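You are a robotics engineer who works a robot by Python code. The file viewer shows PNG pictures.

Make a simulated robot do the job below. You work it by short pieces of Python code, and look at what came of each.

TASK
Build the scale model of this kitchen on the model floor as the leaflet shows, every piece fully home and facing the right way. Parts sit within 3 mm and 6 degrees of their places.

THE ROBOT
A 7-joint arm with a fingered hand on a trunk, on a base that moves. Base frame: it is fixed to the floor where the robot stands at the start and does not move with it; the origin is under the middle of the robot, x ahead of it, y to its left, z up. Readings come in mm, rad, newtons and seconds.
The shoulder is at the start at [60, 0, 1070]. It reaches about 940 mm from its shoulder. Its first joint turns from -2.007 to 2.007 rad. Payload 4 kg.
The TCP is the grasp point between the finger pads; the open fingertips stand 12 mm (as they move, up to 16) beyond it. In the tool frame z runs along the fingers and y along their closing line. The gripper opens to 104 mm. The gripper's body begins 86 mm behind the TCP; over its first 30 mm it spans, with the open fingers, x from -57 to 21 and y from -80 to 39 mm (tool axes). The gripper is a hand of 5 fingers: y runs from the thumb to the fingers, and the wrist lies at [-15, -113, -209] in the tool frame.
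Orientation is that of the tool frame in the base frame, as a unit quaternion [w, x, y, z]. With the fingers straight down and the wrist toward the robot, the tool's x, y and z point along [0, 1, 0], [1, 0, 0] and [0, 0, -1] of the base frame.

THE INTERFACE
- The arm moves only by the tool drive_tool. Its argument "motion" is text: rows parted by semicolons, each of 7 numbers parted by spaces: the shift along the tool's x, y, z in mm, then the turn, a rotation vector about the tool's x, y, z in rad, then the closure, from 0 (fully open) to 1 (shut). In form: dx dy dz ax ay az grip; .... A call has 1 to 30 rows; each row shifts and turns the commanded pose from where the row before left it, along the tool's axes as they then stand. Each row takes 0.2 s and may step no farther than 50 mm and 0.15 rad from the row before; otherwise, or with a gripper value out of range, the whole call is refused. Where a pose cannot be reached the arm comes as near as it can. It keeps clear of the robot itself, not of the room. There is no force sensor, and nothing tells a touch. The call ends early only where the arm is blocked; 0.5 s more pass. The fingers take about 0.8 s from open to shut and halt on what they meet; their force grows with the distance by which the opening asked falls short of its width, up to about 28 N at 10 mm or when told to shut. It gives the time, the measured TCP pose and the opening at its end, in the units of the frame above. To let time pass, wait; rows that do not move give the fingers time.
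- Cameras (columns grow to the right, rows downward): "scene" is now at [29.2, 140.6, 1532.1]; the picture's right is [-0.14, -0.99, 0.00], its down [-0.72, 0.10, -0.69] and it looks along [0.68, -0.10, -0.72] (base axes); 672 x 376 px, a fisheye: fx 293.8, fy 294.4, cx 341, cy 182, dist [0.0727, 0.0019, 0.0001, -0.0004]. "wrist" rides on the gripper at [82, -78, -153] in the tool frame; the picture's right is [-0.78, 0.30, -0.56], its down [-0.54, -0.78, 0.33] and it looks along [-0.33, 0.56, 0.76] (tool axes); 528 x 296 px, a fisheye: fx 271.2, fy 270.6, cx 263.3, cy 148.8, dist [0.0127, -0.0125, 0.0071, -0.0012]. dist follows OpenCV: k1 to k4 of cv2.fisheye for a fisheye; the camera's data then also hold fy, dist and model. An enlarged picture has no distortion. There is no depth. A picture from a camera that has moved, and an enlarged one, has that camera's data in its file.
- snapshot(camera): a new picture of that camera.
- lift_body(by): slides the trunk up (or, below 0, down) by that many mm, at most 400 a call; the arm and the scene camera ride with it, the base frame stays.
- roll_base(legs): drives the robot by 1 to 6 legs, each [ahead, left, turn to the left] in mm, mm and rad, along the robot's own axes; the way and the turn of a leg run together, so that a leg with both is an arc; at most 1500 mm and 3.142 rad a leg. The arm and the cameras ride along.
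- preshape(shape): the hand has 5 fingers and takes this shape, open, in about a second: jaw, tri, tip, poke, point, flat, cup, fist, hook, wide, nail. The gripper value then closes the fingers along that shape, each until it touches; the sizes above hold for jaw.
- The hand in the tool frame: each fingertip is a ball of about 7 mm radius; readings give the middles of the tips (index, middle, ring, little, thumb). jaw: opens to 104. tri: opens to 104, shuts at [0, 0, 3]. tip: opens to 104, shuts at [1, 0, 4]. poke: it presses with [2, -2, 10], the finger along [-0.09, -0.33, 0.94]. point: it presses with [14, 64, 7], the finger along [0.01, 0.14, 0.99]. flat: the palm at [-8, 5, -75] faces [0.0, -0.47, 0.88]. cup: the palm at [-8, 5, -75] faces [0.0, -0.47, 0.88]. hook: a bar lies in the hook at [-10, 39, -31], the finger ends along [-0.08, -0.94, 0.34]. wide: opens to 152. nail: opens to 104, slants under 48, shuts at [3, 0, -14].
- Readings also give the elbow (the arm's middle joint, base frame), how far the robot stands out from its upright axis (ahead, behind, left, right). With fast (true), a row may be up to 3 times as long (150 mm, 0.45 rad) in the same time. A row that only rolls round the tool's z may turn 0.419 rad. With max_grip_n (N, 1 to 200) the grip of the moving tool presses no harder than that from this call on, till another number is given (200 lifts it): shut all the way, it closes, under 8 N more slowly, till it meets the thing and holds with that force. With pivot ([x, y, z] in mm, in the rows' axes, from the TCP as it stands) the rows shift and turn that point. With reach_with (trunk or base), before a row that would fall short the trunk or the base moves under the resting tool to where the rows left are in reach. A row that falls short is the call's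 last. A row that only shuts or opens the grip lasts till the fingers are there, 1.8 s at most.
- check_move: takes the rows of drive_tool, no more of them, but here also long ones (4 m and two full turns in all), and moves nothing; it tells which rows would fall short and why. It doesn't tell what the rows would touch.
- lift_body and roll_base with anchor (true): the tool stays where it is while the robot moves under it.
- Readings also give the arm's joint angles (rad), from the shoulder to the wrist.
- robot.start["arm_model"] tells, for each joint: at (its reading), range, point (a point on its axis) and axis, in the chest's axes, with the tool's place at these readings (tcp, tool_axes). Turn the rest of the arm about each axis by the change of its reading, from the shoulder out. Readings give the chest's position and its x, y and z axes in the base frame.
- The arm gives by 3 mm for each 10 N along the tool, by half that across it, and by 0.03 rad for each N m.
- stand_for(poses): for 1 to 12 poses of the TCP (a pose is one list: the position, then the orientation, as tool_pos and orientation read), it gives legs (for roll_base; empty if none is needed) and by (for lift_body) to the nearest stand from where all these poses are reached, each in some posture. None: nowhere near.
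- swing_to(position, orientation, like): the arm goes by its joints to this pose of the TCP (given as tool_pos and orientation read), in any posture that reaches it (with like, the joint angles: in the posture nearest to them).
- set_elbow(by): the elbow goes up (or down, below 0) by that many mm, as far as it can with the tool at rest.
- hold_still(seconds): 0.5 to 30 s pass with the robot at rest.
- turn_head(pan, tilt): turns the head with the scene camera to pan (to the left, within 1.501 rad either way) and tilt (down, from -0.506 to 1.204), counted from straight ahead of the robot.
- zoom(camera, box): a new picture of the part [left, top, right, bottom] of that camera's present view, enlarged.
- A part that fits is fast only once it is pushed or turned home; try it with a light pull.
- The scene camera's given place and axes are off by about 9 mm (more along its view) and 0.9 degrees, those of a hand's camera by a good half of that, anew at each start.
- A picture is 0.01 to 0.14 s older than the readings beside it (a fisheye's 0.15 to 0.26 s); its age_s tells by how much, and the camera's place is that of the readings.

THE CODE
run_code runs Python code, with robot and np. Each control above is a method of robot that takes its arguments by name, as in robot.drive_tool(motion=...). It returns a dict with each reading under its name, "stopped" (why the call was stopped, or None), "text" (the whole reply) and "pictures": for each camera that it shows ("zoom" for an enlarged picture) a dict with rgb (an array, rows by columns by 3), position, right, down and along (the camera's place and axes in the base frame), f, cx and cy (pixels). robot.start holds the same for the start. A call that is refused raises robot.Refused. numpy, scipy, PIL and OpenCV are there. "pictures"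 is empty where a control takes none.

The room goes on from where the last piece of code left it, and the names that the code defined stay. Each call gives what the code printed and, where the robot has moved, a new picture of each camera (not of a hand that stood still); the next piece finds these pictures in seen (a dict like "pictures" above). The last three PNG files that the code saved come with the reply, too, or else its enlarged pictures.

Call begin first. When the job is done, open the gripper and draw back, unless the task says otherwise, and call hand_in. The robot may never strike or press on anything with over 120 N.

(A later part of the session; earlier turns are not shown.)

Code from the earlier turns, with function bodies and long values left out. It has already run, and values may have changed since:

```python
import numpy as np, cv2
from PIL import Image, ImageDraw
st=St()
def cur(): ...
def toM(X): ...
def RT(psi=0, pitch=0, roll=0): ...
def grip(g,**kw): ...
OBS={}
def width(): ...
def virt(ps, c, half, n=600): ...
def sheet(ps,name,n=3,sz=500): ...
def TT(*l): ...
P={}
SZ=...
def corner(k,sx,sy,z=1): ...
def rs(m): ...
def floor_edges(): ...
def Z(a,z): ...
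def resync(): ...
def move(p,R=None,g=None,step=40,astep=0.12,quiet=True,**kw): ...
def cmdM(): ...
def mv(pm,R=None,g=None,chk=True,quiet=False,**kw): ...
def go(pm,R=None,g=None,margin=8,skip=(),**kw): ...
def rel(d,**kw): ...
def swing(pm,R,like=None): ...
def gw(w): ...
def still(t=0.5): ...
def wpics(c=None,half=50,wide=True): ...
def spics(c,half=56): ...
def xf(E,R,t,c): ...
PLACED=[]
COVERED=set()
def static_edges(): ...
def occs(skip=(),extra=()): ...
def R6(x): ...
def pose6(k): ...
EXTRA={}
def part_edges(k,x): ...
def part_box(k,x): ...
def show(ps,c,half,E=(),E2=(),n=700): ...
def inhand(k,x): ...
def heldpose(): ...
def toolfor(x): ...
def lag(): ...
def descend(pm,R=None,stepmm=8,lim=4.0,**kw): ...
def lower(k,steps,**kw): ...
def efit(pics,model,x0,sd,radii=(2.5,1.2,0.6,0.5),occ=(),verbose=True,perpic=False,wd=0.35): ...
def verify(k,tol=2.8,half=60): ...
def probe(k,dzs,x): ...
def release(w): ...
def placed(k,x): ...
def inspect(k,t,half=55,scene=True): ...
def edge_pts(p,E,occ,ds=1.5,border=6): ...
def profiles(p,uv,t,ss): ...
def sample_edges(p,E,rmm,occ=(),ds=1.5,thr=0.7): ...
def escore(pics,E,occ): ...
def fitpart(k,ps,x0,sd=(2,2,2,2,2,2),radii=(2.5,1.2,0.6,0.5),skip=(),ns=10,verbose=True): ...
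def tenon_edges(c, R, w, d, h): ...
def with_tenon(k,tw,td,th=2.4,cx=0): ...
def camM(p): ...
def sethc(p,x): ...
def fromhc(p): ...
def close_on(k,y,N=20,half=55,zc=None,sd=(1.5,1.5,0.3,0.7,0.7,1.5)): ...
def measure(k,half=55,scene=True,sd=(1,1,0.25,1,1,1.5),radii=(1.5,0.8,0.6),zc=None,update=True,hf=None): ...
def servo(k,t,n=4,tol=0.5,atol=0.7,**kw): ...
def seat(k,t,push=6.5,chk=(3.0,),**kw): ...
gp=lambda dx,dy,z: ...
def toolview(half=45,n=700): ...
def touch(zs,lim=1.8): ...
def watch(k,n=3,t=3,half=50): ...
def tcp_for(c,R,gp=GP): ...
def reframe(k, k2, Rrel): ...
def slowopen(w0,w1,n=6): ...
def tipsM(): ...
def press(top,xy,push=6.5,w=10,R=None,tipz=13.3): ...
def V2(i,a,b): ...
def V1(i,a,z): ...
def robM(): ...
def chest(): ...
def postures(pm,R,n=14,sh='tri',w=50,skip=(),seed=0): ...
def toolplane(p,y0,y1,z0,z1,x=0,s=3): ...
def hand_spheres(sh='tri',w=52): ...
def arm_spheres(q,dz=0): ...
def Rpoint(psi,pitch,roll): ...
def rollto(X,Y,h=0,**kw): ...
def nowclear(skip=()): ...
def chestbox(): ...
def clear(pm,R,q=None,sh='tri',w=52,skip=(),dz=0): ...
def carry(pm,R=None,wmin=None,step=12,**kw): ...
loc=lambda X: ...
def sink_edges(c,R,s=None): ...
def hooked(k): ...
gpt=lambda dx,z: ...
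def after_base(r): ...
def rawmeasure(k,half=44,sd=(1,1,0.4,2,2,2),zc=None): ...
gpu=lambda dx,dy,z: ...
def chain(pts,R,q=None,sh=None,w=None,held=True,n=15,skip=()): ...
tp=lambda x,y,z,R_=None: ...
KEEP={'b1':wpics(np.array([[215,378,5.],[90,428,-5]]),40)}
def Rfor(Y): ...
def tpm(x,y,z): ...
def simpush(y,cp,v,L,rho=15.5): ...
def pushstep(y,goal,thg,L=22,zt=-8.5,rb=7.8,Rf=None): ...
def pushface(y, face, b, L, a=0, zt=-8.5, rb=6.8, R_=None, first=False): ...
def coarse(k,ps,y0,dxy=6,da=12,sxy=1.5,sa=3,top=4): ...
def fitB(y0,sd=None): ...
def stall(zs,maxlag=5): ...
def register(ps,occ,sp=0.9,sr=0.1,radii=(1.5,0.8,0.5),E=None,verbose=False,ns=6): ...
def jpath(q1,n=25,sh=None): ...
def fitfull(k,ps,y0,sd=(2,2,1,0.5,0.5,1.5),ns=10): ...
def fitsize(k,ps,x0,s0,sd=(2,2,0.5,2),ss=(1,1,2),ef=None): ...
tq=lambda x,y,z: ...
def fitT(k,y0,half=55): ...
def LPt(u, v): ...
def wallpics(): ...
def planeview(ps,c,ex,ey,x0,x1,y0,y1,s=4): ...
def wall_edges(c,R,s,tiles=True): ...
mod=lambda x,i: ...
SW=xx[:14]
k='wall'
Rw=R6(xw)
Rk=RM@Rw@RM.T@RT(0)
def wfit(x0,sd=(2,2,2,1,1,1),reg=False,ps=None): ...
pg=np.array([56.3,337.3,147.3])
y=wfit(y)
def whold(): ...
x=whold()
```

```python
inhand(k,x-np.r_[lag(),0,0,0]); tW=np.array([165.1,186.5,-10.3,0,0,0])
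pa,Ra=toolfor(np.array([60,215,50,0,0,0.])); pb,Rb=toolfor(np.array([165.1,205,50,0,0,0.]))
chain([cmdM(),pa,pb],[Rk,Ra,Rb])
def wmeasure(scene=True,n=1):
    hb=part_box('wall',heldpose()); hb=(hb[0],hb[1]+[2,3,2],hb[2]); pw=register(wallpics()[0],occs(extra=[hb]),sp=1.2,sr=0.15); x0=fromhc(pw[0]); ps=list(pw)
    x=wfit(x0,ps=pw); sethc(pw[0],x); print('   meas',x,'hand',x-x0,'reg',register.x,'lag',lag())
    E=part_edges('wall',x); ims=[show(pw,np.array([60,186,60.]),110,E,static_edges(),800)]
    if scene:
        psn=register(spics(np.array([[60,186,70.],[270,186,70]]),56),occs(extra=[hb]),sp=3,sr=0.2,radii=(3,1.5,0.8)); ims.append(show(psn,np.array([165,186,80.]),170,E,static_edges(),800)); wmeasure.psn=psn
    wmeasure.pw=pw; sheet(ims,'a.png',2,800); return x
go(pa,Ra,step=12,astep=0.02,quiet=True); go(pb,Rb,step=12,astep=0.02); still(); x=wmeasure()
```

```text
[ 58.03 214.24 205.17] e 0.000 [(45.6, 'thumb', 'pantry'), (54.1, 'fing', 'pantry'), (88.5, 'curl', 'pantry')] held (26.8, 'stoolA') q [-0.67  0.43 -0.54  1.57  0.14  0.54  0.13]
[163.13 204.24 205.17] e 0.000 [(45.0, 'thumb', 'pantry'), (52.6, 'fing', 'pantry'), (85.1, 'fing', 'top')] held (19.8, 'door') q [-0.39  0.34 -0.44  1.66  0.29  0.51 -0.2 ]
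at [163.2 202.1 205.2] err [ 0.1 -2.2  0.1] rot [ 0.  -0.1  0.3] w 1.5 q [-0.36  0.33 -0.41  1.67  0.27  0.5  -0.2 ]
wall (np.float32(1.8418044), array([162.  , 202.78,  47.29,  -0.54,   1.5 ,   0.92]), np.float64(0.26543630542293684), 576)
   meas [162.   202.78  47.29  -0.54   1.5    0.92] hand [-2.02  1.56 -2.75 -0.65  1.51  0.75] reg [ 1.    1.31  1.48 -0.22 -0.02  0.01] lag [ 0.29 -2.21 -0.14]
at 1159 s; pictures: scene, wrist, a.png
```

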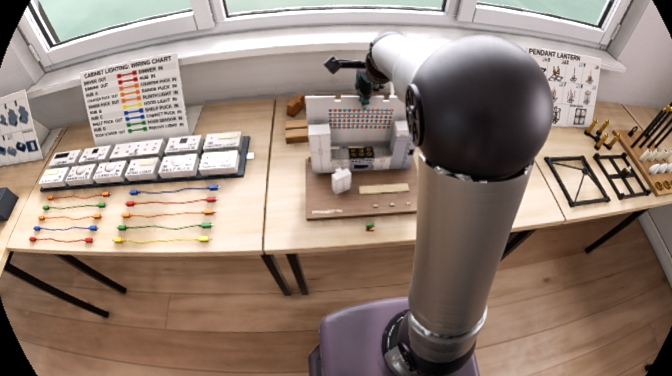

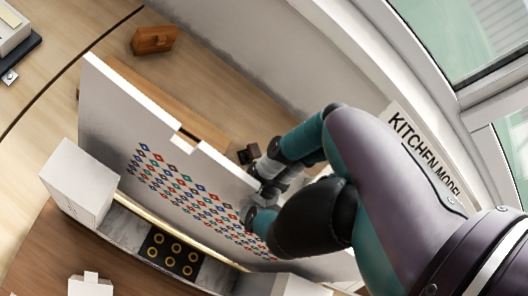

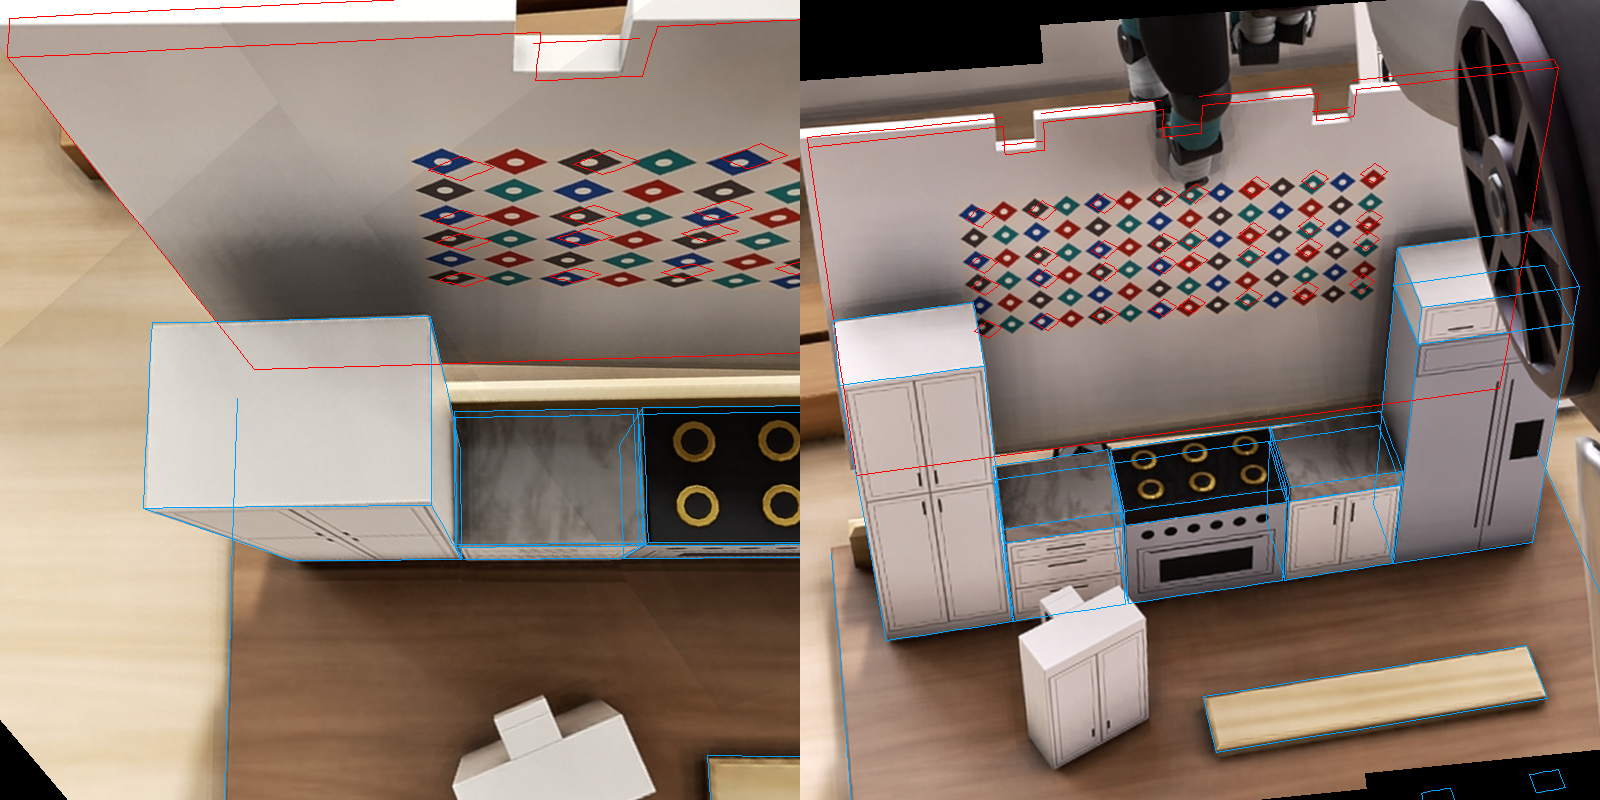

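```python
def wfit(x0,sd=(2,2,2,1,1,1),ps=None,ns=40):
    ps=ps or wallpics()[0]; occ=occs(skip=('wall',))+[OBS['holder']]; G=np.array([0,0,151.8]); g0=x0[:3]+R6(x0)@G
    to6=lambda u: np.r_[u[:3]-R6(u)@G,u[3:]]; u0=np.r_[g0,x0[3:]]; mod=lambda u:part_edges('wall',to6(u)); best=None; rng=np.random.default_rng(0)
    for tr in range(ns):
        base=u0 if (best is None or tr%2) else best[1]
        ui=base+rng.normal(size=6)*np.array([1,1,1,1.3,1.6,1.6])*(tr>0)*(1 if tr%2 else 0.5); u=efit(ps,mod,ui,[3,3,3,3,3,3],radii=(2.5,1.5,0.7),occ=occ,verbose=False); sc=escore(ps,mod(u),occ)[0]
        if best is None or sc>best[0]: best=(sc,u,efit.med,len(efit.r))
        if best[2]<0.085 and best[0]>2.8: break
    u=efit(ps,mod,best[1],[3]*6,radii=(0.5,),occ=occ,verbose=False)
    print('wall try',tr,'score %.2f med %.2f n %d'%(best[0],efit.med,len(efit.r)),'grip pt',u[:3]); wfit.ps=ps; wfit.ok=efit.med<0.1; return to6(u)
x=wmeasure(scene=True)
```

```text
wall try 2 score 3.78 med 0.03 n 862 grip pt [162.83 200.84 201.57]
   meas [160.32 197.48  49.83  -1.31   0.9   -2.08] hand [-1.68 -5.31  2.56 -0.76 -0.6  -3.  ] reg [ 0.99  1.29  1.49 -0.22 -0.02  0.01] lag [ 0.27 -2.31 -0.14]
at 1160 s; pictures: scene, wrist, a.png
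```

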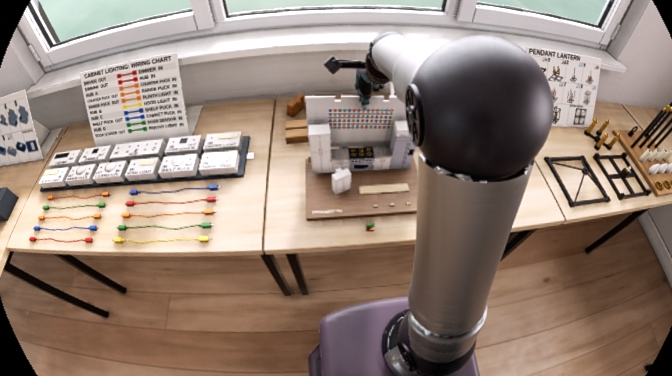

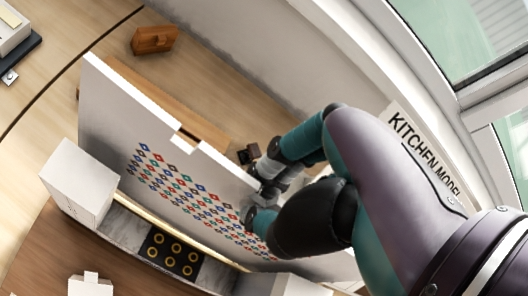

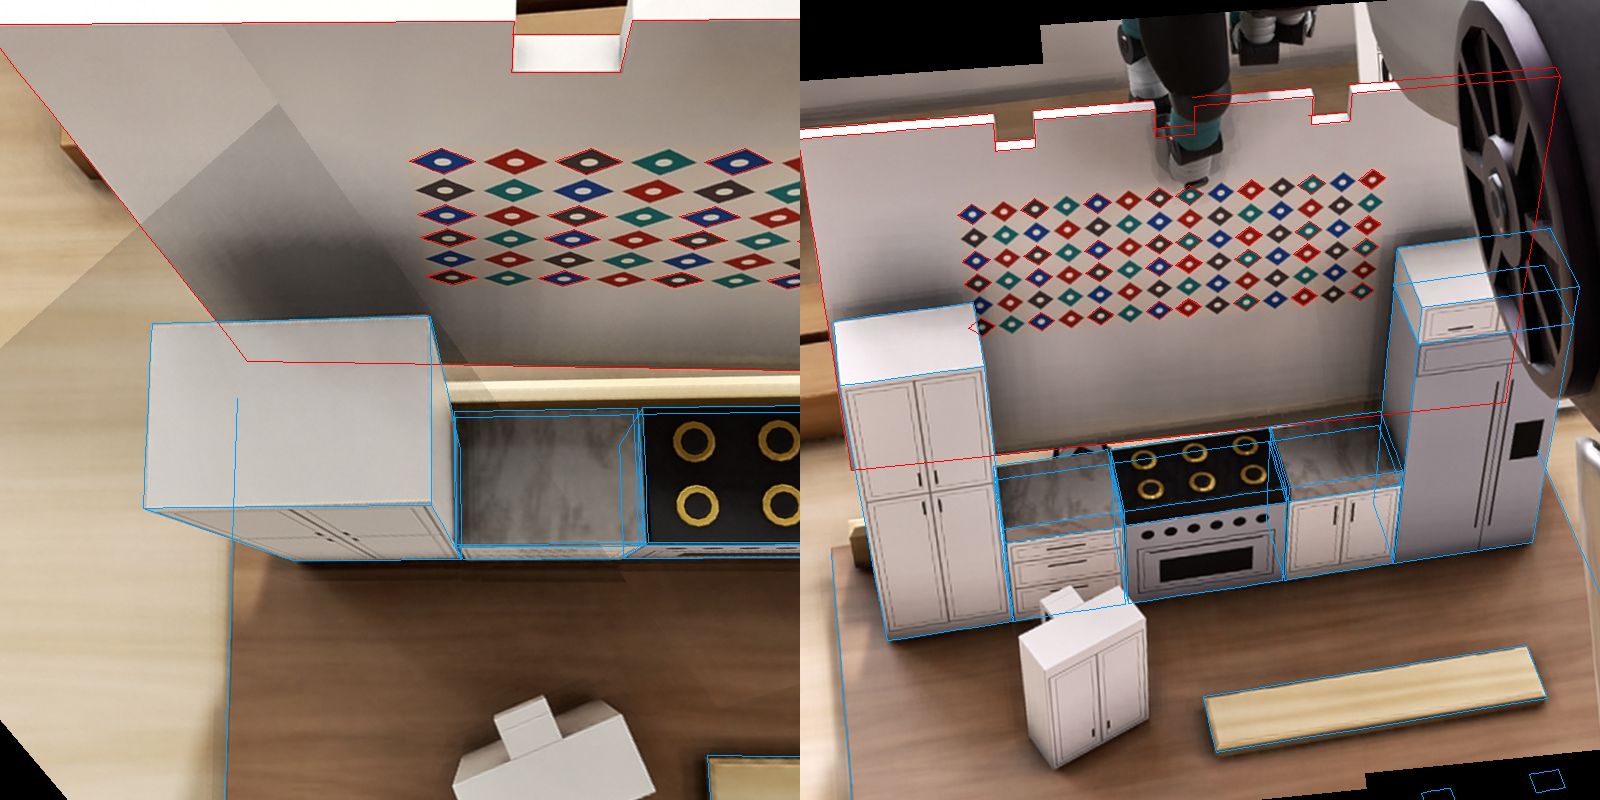

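```python
def wcorr(x,t,gain=1.0,step=3):
    hp=heldpose(); inhand(k,hp+(x-hp)*gain); pm,R_=toolfor(np.array(t,float)); mv(pm,R_,step=step,astep=0.01,quiet=True,chk=False); still()
wcorr(x,[165.1,193,36,0,0,0],step=4); x=wmeasure(scene=False)
wcorr(x,[165.1,186.5,32,0,0,0],gain=0.7); x=wmeasure()
```

```text
wall try 0 score 3.78 med 0.05 n 805 grip pt [163.42 192.94 188.52]
   meas [162.46 191.55  36.73  -0.53   0.36  -0.19] hand [-0.2  -0.43 -0.07 -0.19  0.08  0.03] reg [ 1.29  1.54 -1.45  0.04 -0.06  0.06] lag [-0.39 -1.58 -1.15]
wall try 0 score 3.83 med 0.04 n 771 grip pt [166.42 186.76 181.11]
   meas [166.34 187.19  29.32   0.16   0.03  -0.17] hand [-0.24 -0.05 -0.01 -0.02  0.09  0.01] reg [-0.57  1.41  0.48 -0.38 -0.18  0.07] lag [ 0.47 -1.21 -2.47]
at 1164 s; pictures: scene, wrist, a.png
```

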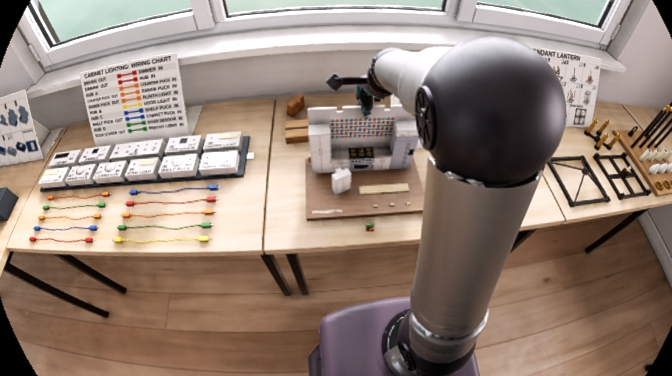

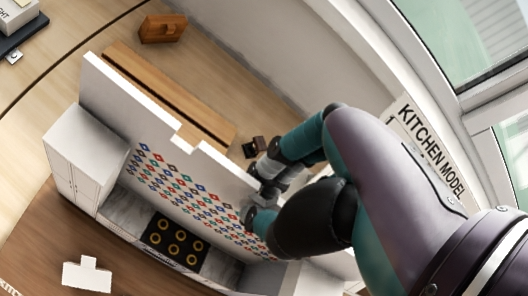

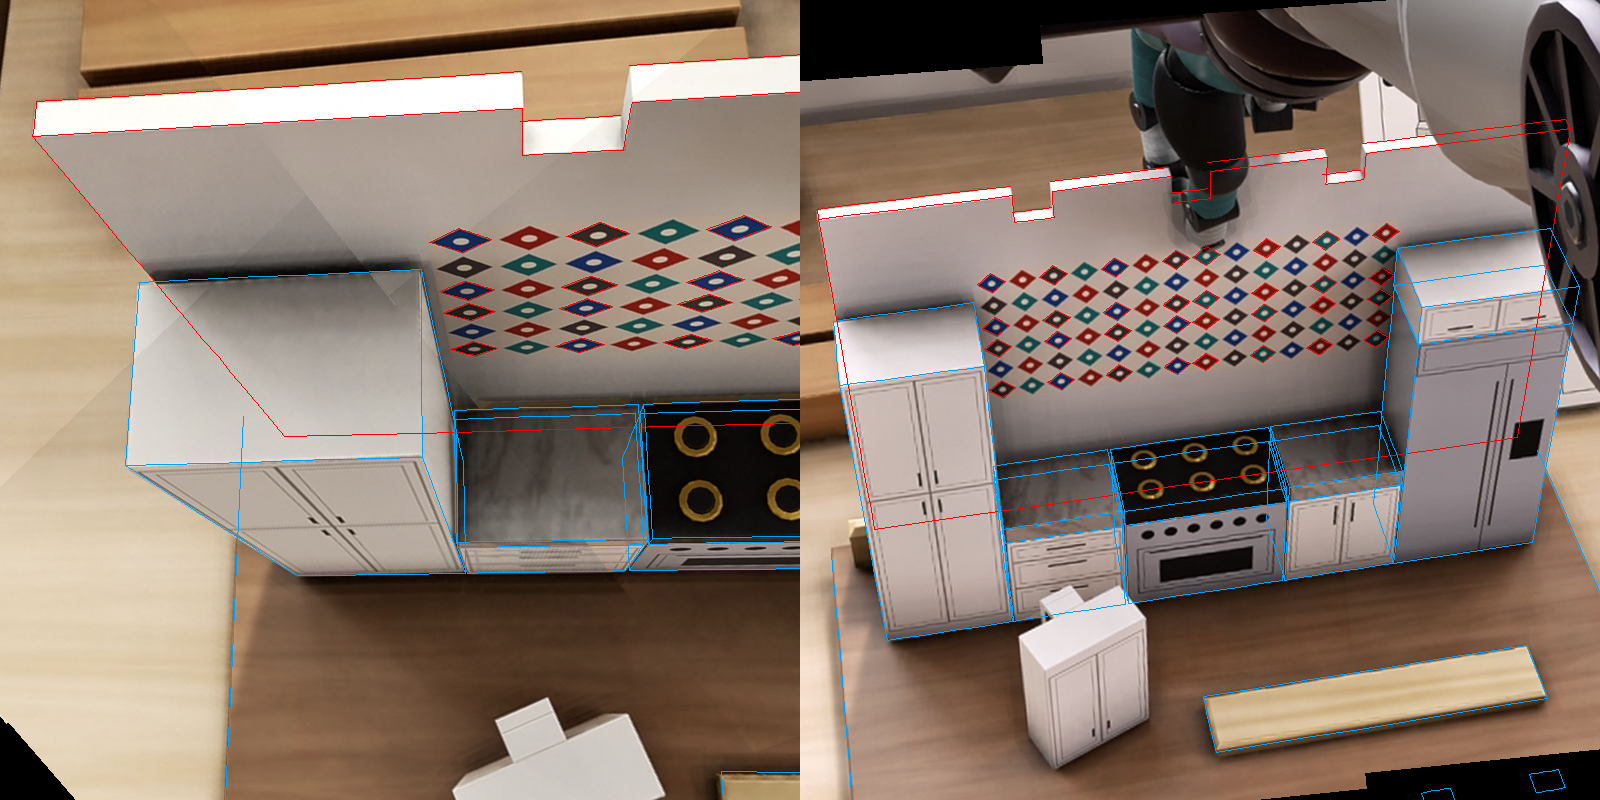

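```python
rel([-1.0,-1.2,0],quiet=True,chk=False,step=1)
def wdown(dz,n=3):
    for i in range(n):
        rel([0,0,-dz/n],quiet=True,chk=False,step=2); l=lag(); print('  lag',l,end='')
        if l[2]>2.5: print(' STOP'); break
    print(); still()
wdown(12); x=wmeasure(scene=False)
```

```text
lag [ 0.01 -1.28 -2.37]  lag [-0.21 -0.51 -1.37]  lag [ 1.89 -1.98 -1.47]
wall try 0 score 3.82 med 0.04 n 772 grip pt [165.88 185.91 168.22]
   meas [166.14 185.68  16.42  -0.09  -0.1    0.15] hand [0.   0.01 0.01 0.01 0.   0.13] reg [-0.15  1.45  2.8  -0.03 -0.1  -0.22] lag [ 2.08 -2.03 -1.67]
at 1168 s; pictures: scene, wrist, a.png
```

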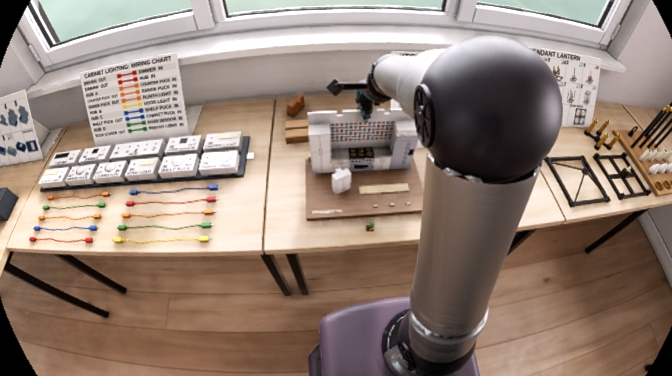

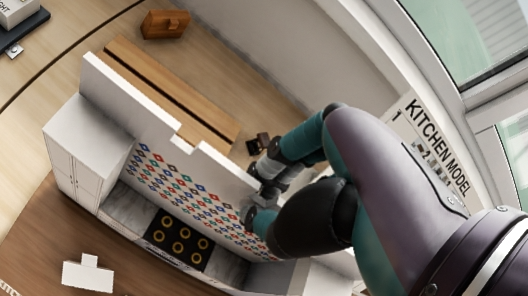

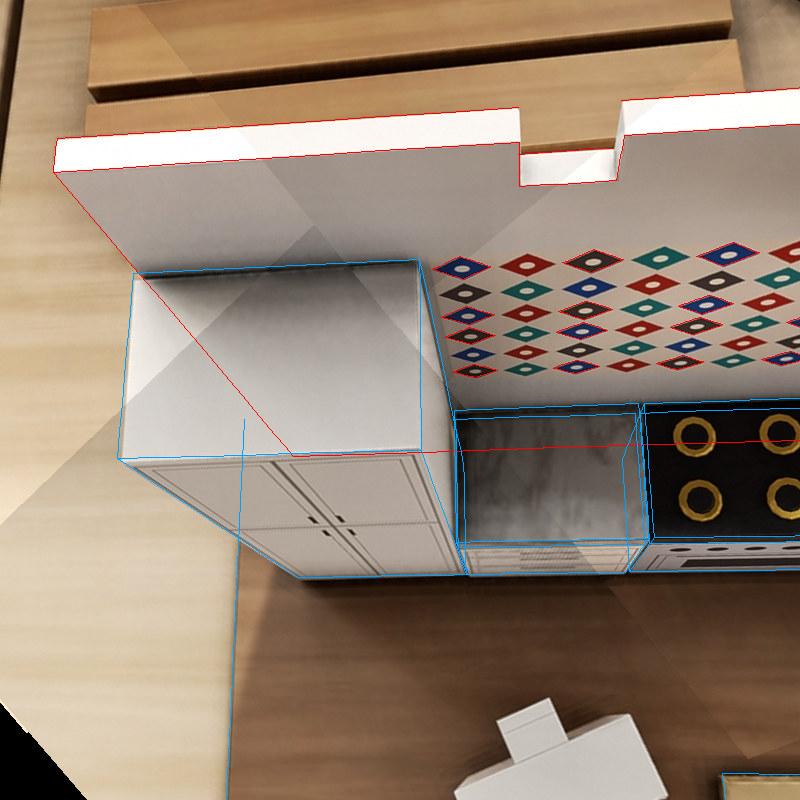

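```python
rel([-0.8,1.3,0],quiet=True,chk=False,step=1); wdown(12); x=wmeasure(scene=True)
```

```text
lag [ 1.12 -0.6  -2.37]  lag [-0.61 -1.28 -0.97]  lag [ 0.83 -0.52 -0.77]
wall try 0 score 3.82 med 0.04 n 771 grip pt [164.66 187.6  158.43]
   meas [165.69 186.03   6.65  -0.59  -0.39  -0.12] hand [-0.14 -1.85  0.02 -0.7   0.06 -0.01] reg [ 1.59  1.61  2.12 -0.35  0.28  0.14] lag [ 0.66 -0.38 -0.57]
at 1172 s; pictures: scene, wrist, a.png
```

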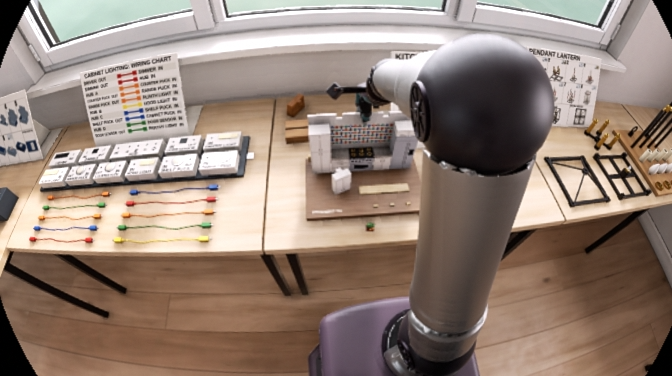

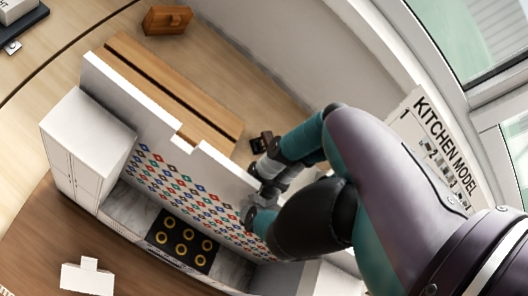

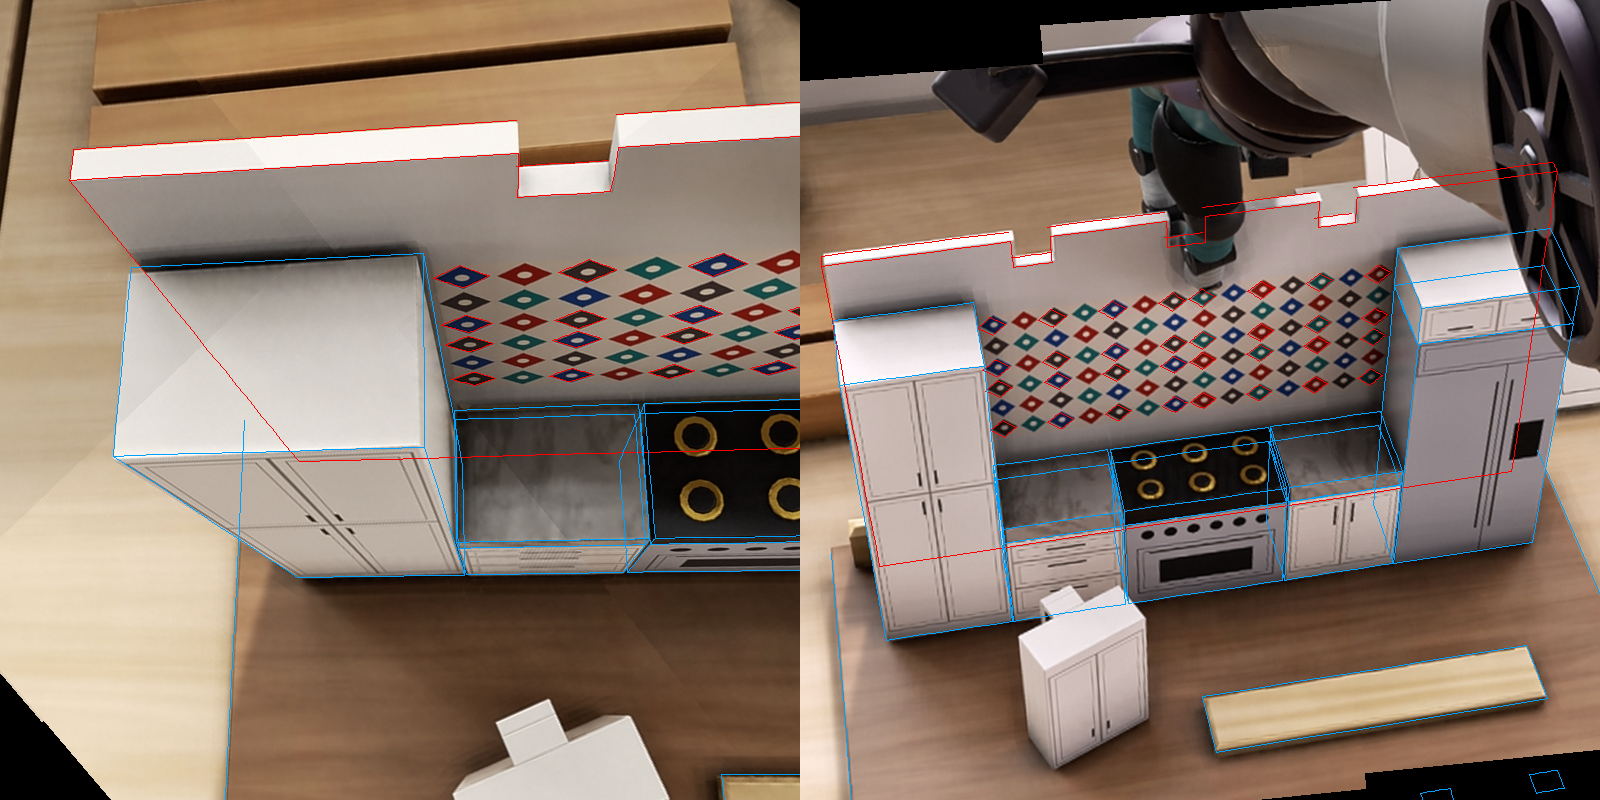

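```python
rel([-0.3,-0.7,0],quiet=True,chk=False,step=1); wdown(12,n=4); x=wmeasure(scene=False)
```

```text
lag [ 0.77 -1.59 -1.97]  lag [ 0.86 -2.03 -0.57]  lag [ 0.64 -2.07 -1.17]  lag [-0.33 -0.27 -1.47]
wall try 0 score 3.78 med 0.04 n 754 grip pt [164.56 186.45 145.53]
   meas [164.75 185.89  -6.26  -0.21  -0.07   0.11] hand [ 0.12  1.49 -0.02  0.57 -0.05 -0.05] reg [ 0.69  1.66  0.38 -0.11 -0.15 -0.23] lag [-0.17 -0.42 -1.77]
at 1177 s; pictures: scene, wrist, a.png
```

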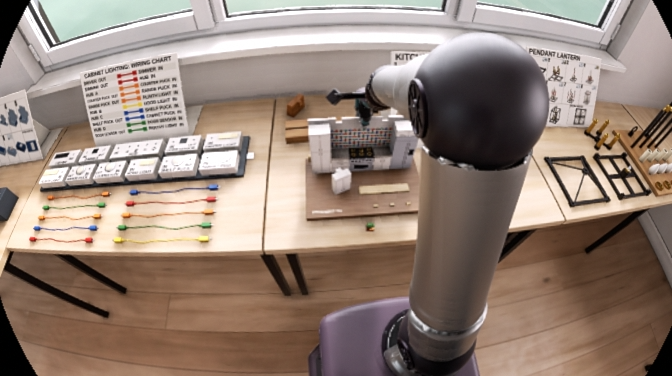

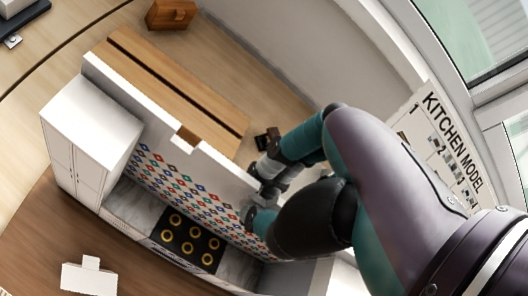

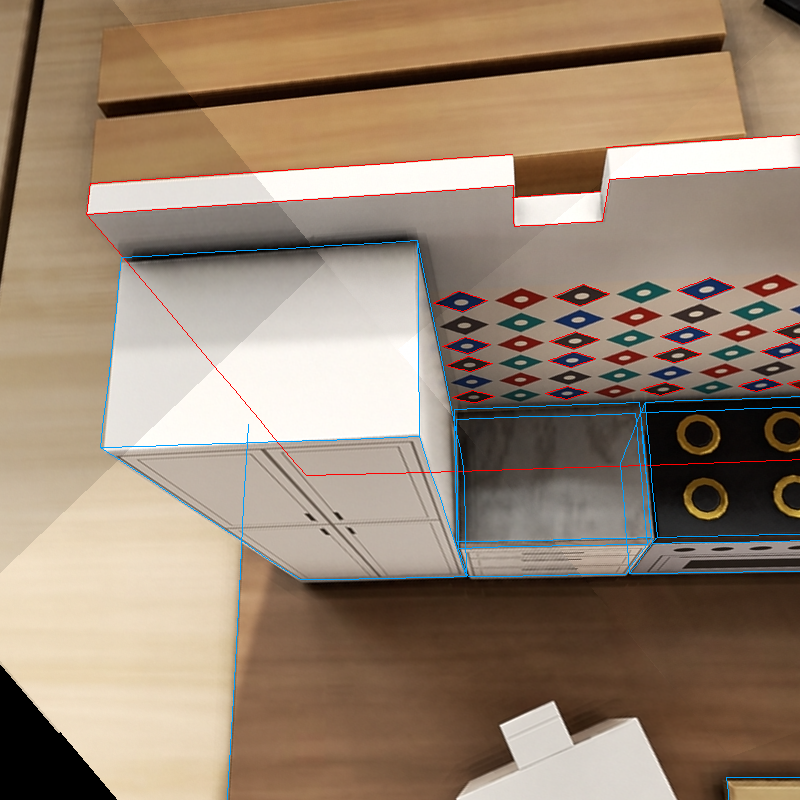

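```python
z0=toM(cur()[0])[2]
for i in range(10):
    rel([0,0,-2],quiet=True,chk=False,step=2); l=lag(); print('foot %.1f lag %.1f'%(x[2]+toM(cur()[0])[2]-z0,l[2]),end=' | ')
    if l[2]>4.8: break
print(); rel([0,0,l[2]],quiet=True,chk=False,step=2); still(); x=wmeasure(scene=True)
```

```text
foot -6.6 lag -0.1 | foot -9.6 lag -1.1 | foot -9.9 lag 0.6 | foot -10.3 lag 2.2 | foot -9.5 lag 5.0 | 
wall try 0 score 3.73 med 0.04 n 736 grip pt [165.09 187.54 141.3 ]
   meas [164.96 185.49 -10.48  -0.78   0.05   0.16] hand [ 0.61 -0.39  0.56 -0.36  0.03  0.03] reg [-1.    0.4   1.96  0.26 -0.14 -0.29] lag [-0.2  -1.75 -0.1 ]
at 1182 s; pictures: scene, wrist, a.png
```

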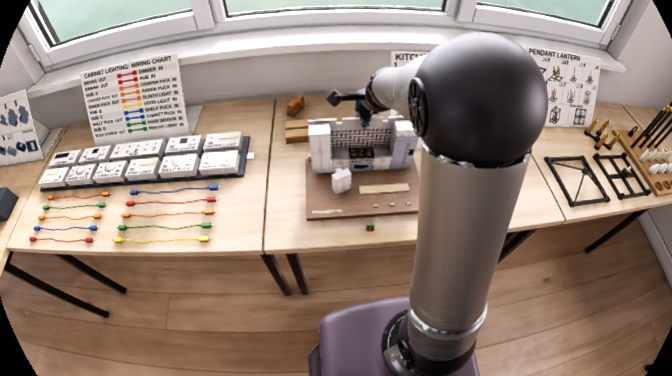

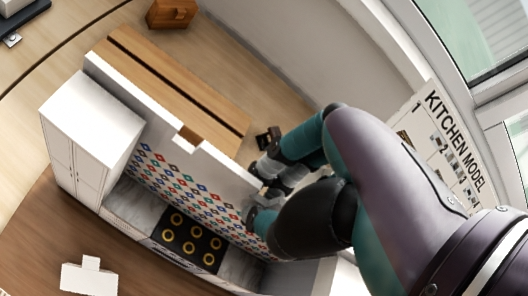

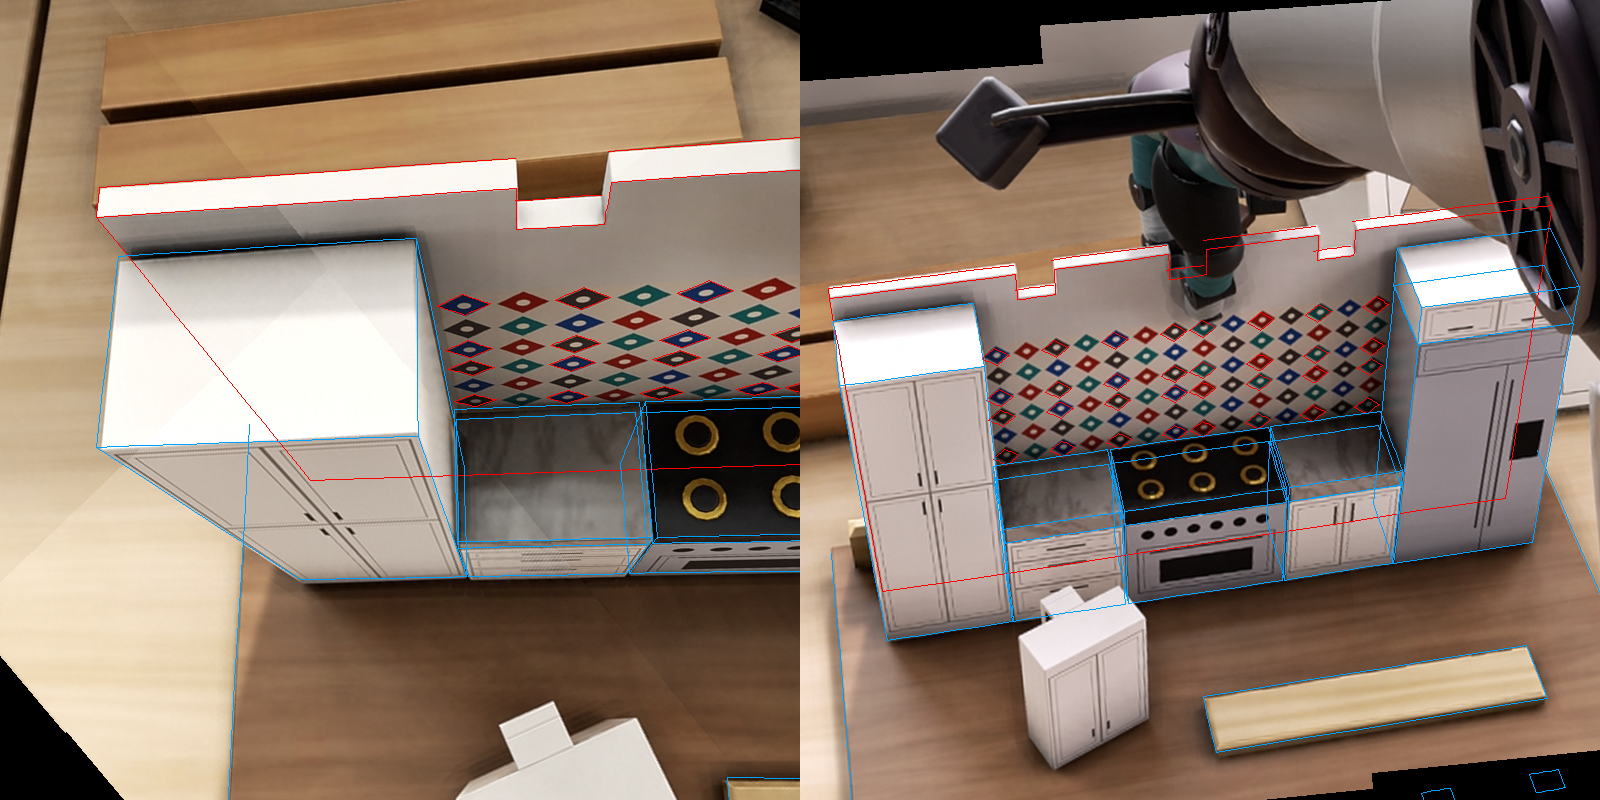

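```python
rel([0,-1.0,0],quiet=True,chk=False,step=1); z0=toM(cur()[0])[2]
for i in range(3):
    rel([0,0,1.5],quiet=True,chk=False,step=1.5); print('rose %.1f lag %.1f'%(toM(cur()[0])[2]-z0,lag()[2]),end=' | ')
print(); x=wmeasure(scene=False)
```

```text
rose 0.4 lag -1.3 | rose 2.4 lag -0.8 | rose 2.8 lag -1.9 | 
wall try 0 score 3.74 med 0.04 n 759 grip pt [164.01 185.84 143.93]
   meas [164.59 186.01  -7.87   0.06  -0.22   0.15] hand [-1.04  0.97 -0.37  0.61 -0.17 -0.18] reg [-0.23  0.77  1.01 -0.15 -0.16  0.  ] lag [-0.42 -0.38 -1.9 ]
at 1185 s; pictures: scene, wrist, a.png
```

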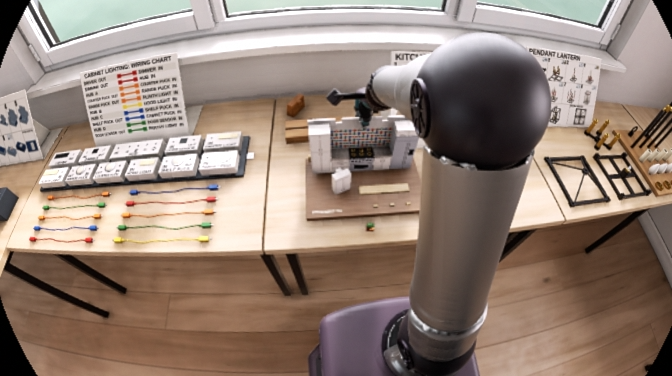

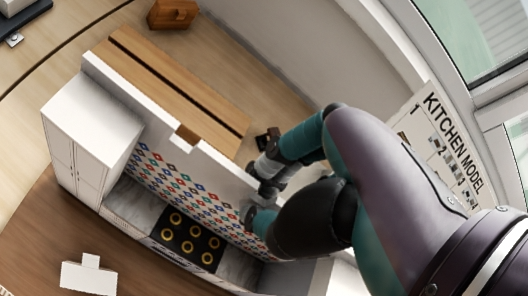

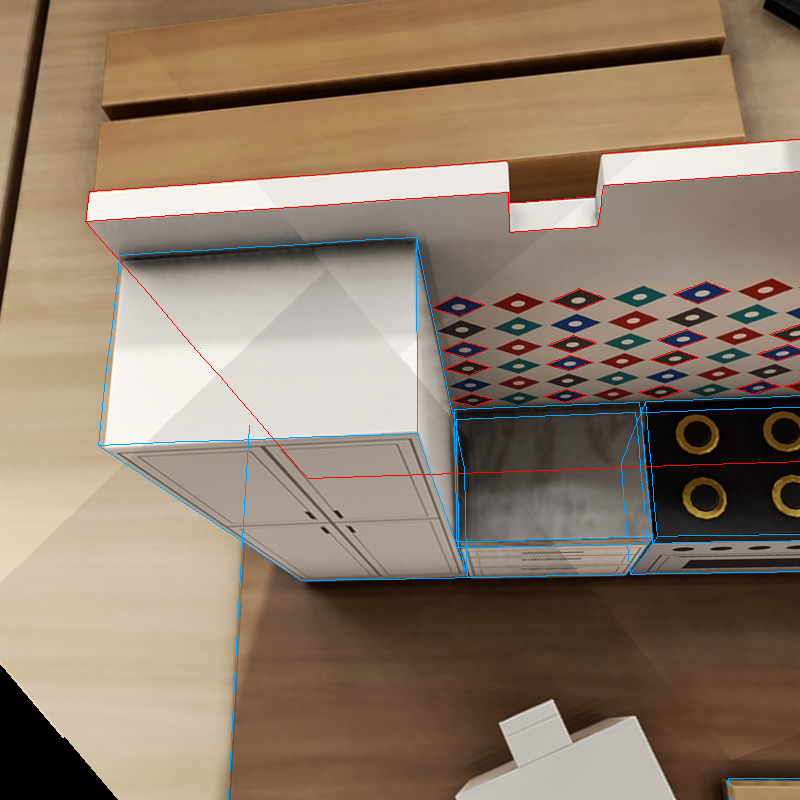

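```python
rel([0.3,0.4,0],quiet=True,chk=False,step=1); z0=toM(cur()[0])[2]; x0_=x.copy()
for i in range(10):
    rel([0,0,-1.5],quiet=True,chk=False,step=1.5); l=lag(); print('foot %.1f lag %.1f'%(x0_[2]+toM(cur()[0])[2]-z0,l[2]),end=' | ')
    if l[2]>8.8: break
print(); x=wmeasure(scene=False); print(st.r['fingertips']); rel([0,0,lag()[2]-0.5],quiet=True,chk=False,step=2); still(); x=wmeasure(scene=False)
```

```text
foot -8.5 lag -1.0 | foot -10.2 lag -1.2 | foot -10.5 lag 0.0 | foot -10.5 lag 1.5 | foot -10.7 lag 2.8 | foot -10.9 lag 4.1 | foot -10.4 lag 6.1 | foot -12.9 lag 5.1 | foot -13.9 lag 5.6 | foot -14.1 lag 6.9 | 
wall try 13 score 3.75 med 0.04 n 725 grip pt [165.2  187.36 142.07]
   meas [164.53 185.52  -9.71  -0.69   0.26   0.34] hand [ 0.26 -2.17  5.   -0.98  0.17 -0.04] reg [-0.78  0.15  0.74  0.15 -0.4  -0.1 ] lag [ 0.19 -0.09  4.8 ]
[[2.8, 6.9, 2.6], [-7.9, 7.0, 3.1], [-25.1, -3.5, -65.3], [-37.4, -5.0, -71.1], [-0.7, -8.4, 1.9]]
wall try 0 score 3.72 med 0.04 n 748 grip pt [165.25 186.72 143.02]
   meas [165.37 185.72  -8.78  -0.38  -0.04   0.06] hand [-0.5   0.1   0.29  0.24  0.07  0.07] reg [ 0.47  1.44 -0.33 -0.29 -0.06 -0.05] lag [1.91 0.18 2.1 ]
at 1195 s; pictures: scene, wrist, a.png
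```

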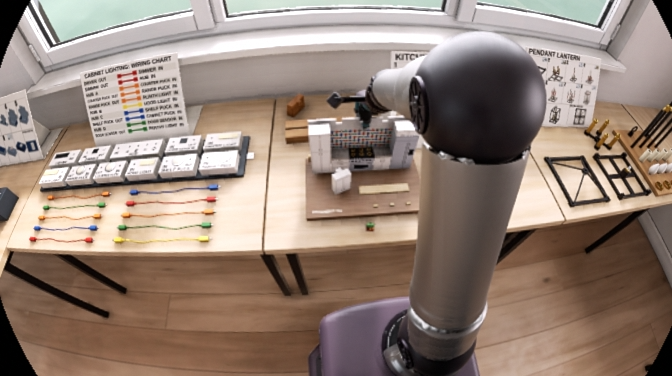

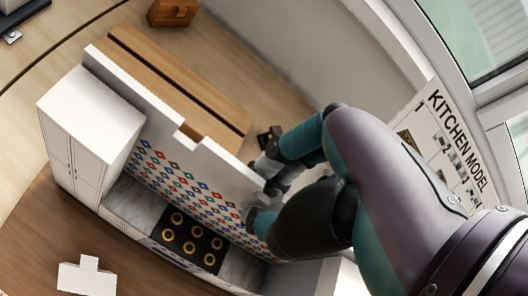

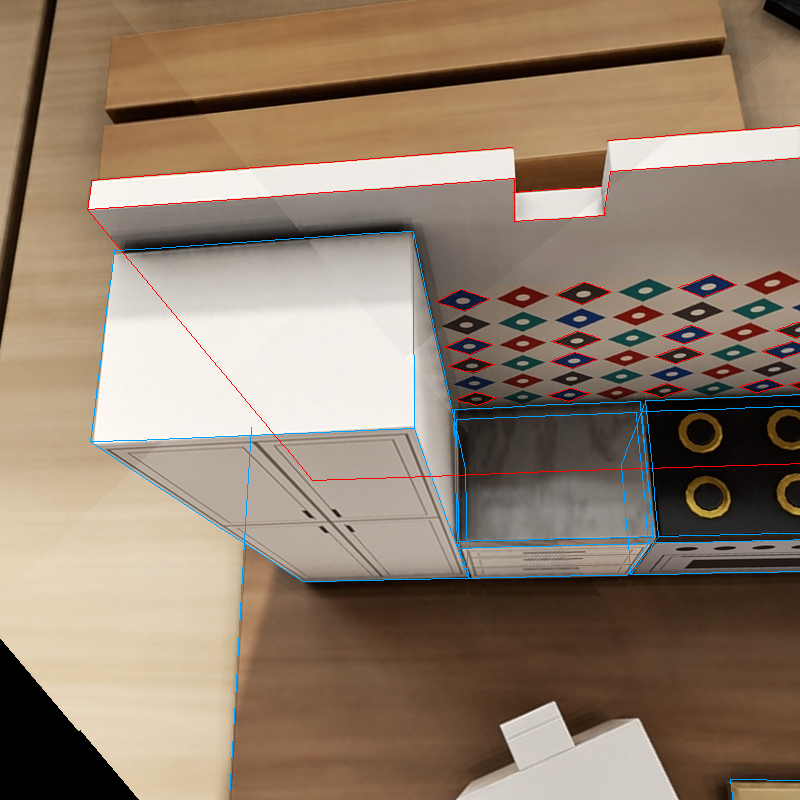

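```python
rel([-0.5,-0.3,1.5],quiet=True,chk=False,step=1.5); slowopen(0,34,n=7); xs_=x.copy(); st.hold=None
rel([0,-3,60],step=10,quiet=True,chk=False); still()
def wfree():
    hb=part_box('wall',xs_); pw=register(wallpics()[0],occs(extra=[hb]),sp=1.2,sr=0.15); x=wfit(xs_,ps=pw); print(x); return x,pw
x1,pw=wfree(); go([215,140,215],RT(5,12,-5),quiet=True); still(); x2,pw2=wfree()
psn=register(spics(np.array([[60,186,90.],[270,186,90]]),56),occs(extra=[part_box('wall',xs_)]),sp=3,sr=0.2,radii=(3,1.5,0.8))
sheet([show(pw2,np.array([140,186,90.]),140,part_edges('wall',x2),static_edges(),800),show(psn,np.array([165,186,80.]),170,part_edges('wall',x2),static_edges(),800)],'a.png',2,800)
```

```text
wall try 0 score 3.69 med 0.05 n 882 grip pt [164.89 185.55 143.11]
[165.23 185.8   -8.69   0.09  -0.13   0.09]
wall try 0 score 3.76 med 0.03 n 1242 grip pt [164.96 185.39 143.34]
[165.12 185.64  -8.46   0.09  -0.06   0.05]
at 1204 s; pictures: scene, wrist, a.png
```

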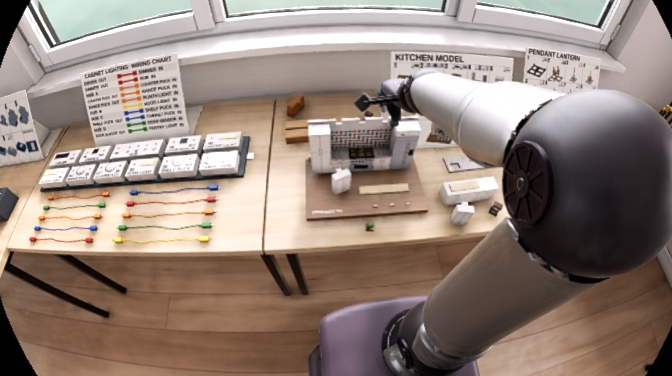

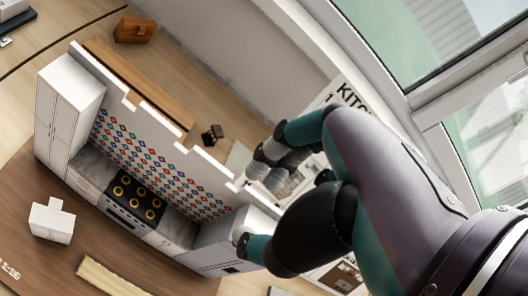

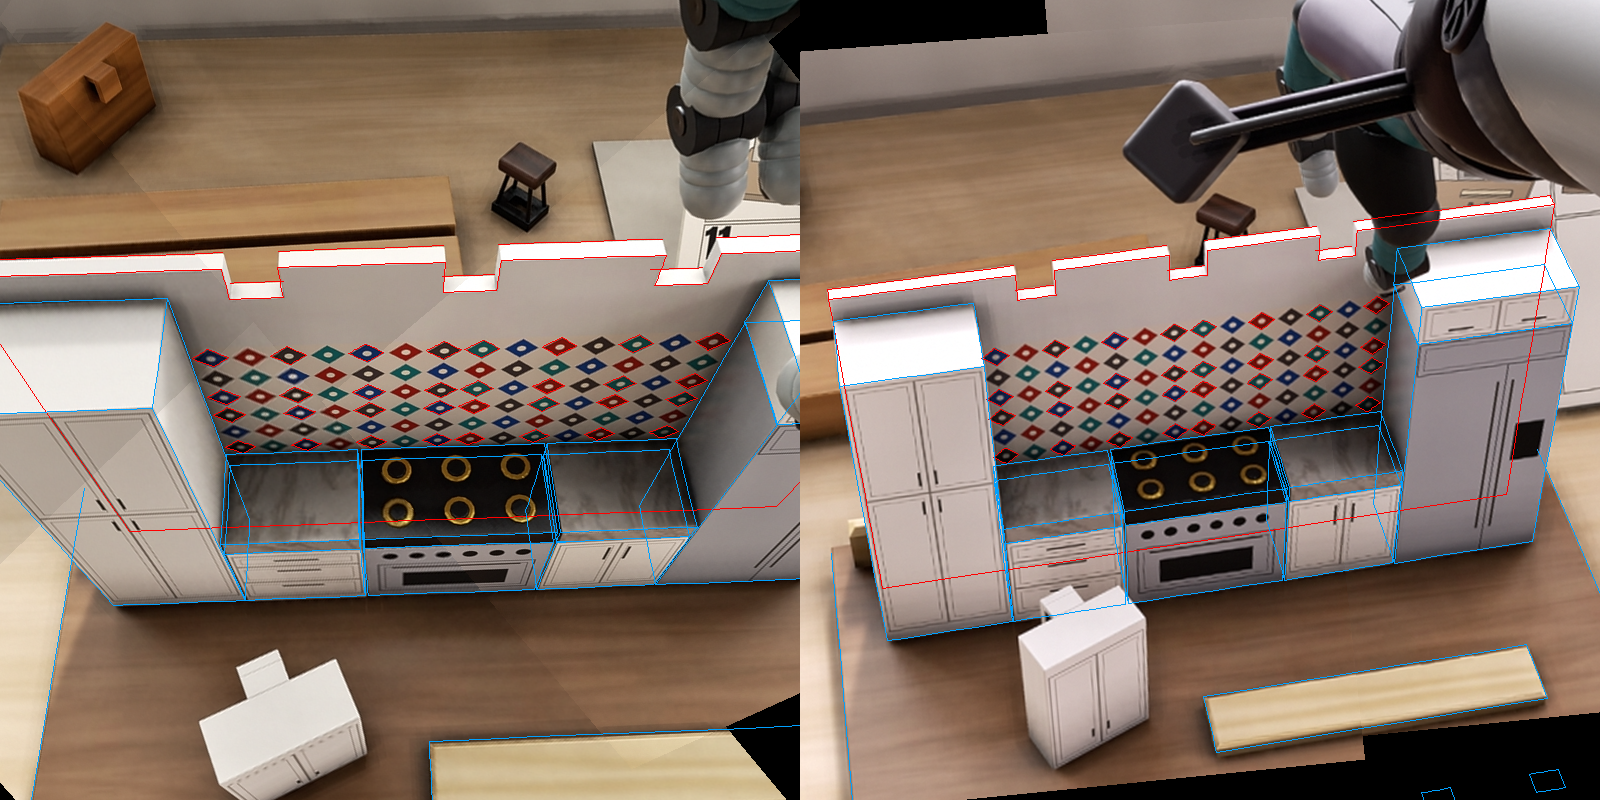

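```python
xW=np.array([165.1,186.2,-9.4,0,0,0]); P['wall']=np.r_[xW[:3],0,SZ['wall']]; OBS['wall']=part_box('wall',xW); PLACED.append('wall'); COVERED.add('wall')
EXTRA['wall']=lambda c,R: [e for e in wall_edges(c,R,SW,tiles=False) if e[4]!='b']
HP=[KEEP['b3'][7],KEEP['w1'][7],KEEP['w2'][7],KEEP['w3'][7],KEEP['h1'][5]]
ch=np.array([-33,454,8.]); ims=[Image.fromarray(virt([p],ch,55,520)['rgb']) for p in HP]+[Image.fromarray(virt(pw2,ch,55,520)['rgb'])]
sheet(ims,'a.png',3,520); print([toM(p['position']) for p in HP])
```

```text
[array([126.22, 411.76, 356.21]), array([ 52.59, 330.11, 228.42]), array([ 37.86, 346.89, 266.24]), array([133.28, 352.99, 276.84]), array([-27.68, 460.5 , 167.09])]
at 1204 s; pictures: a.png
```

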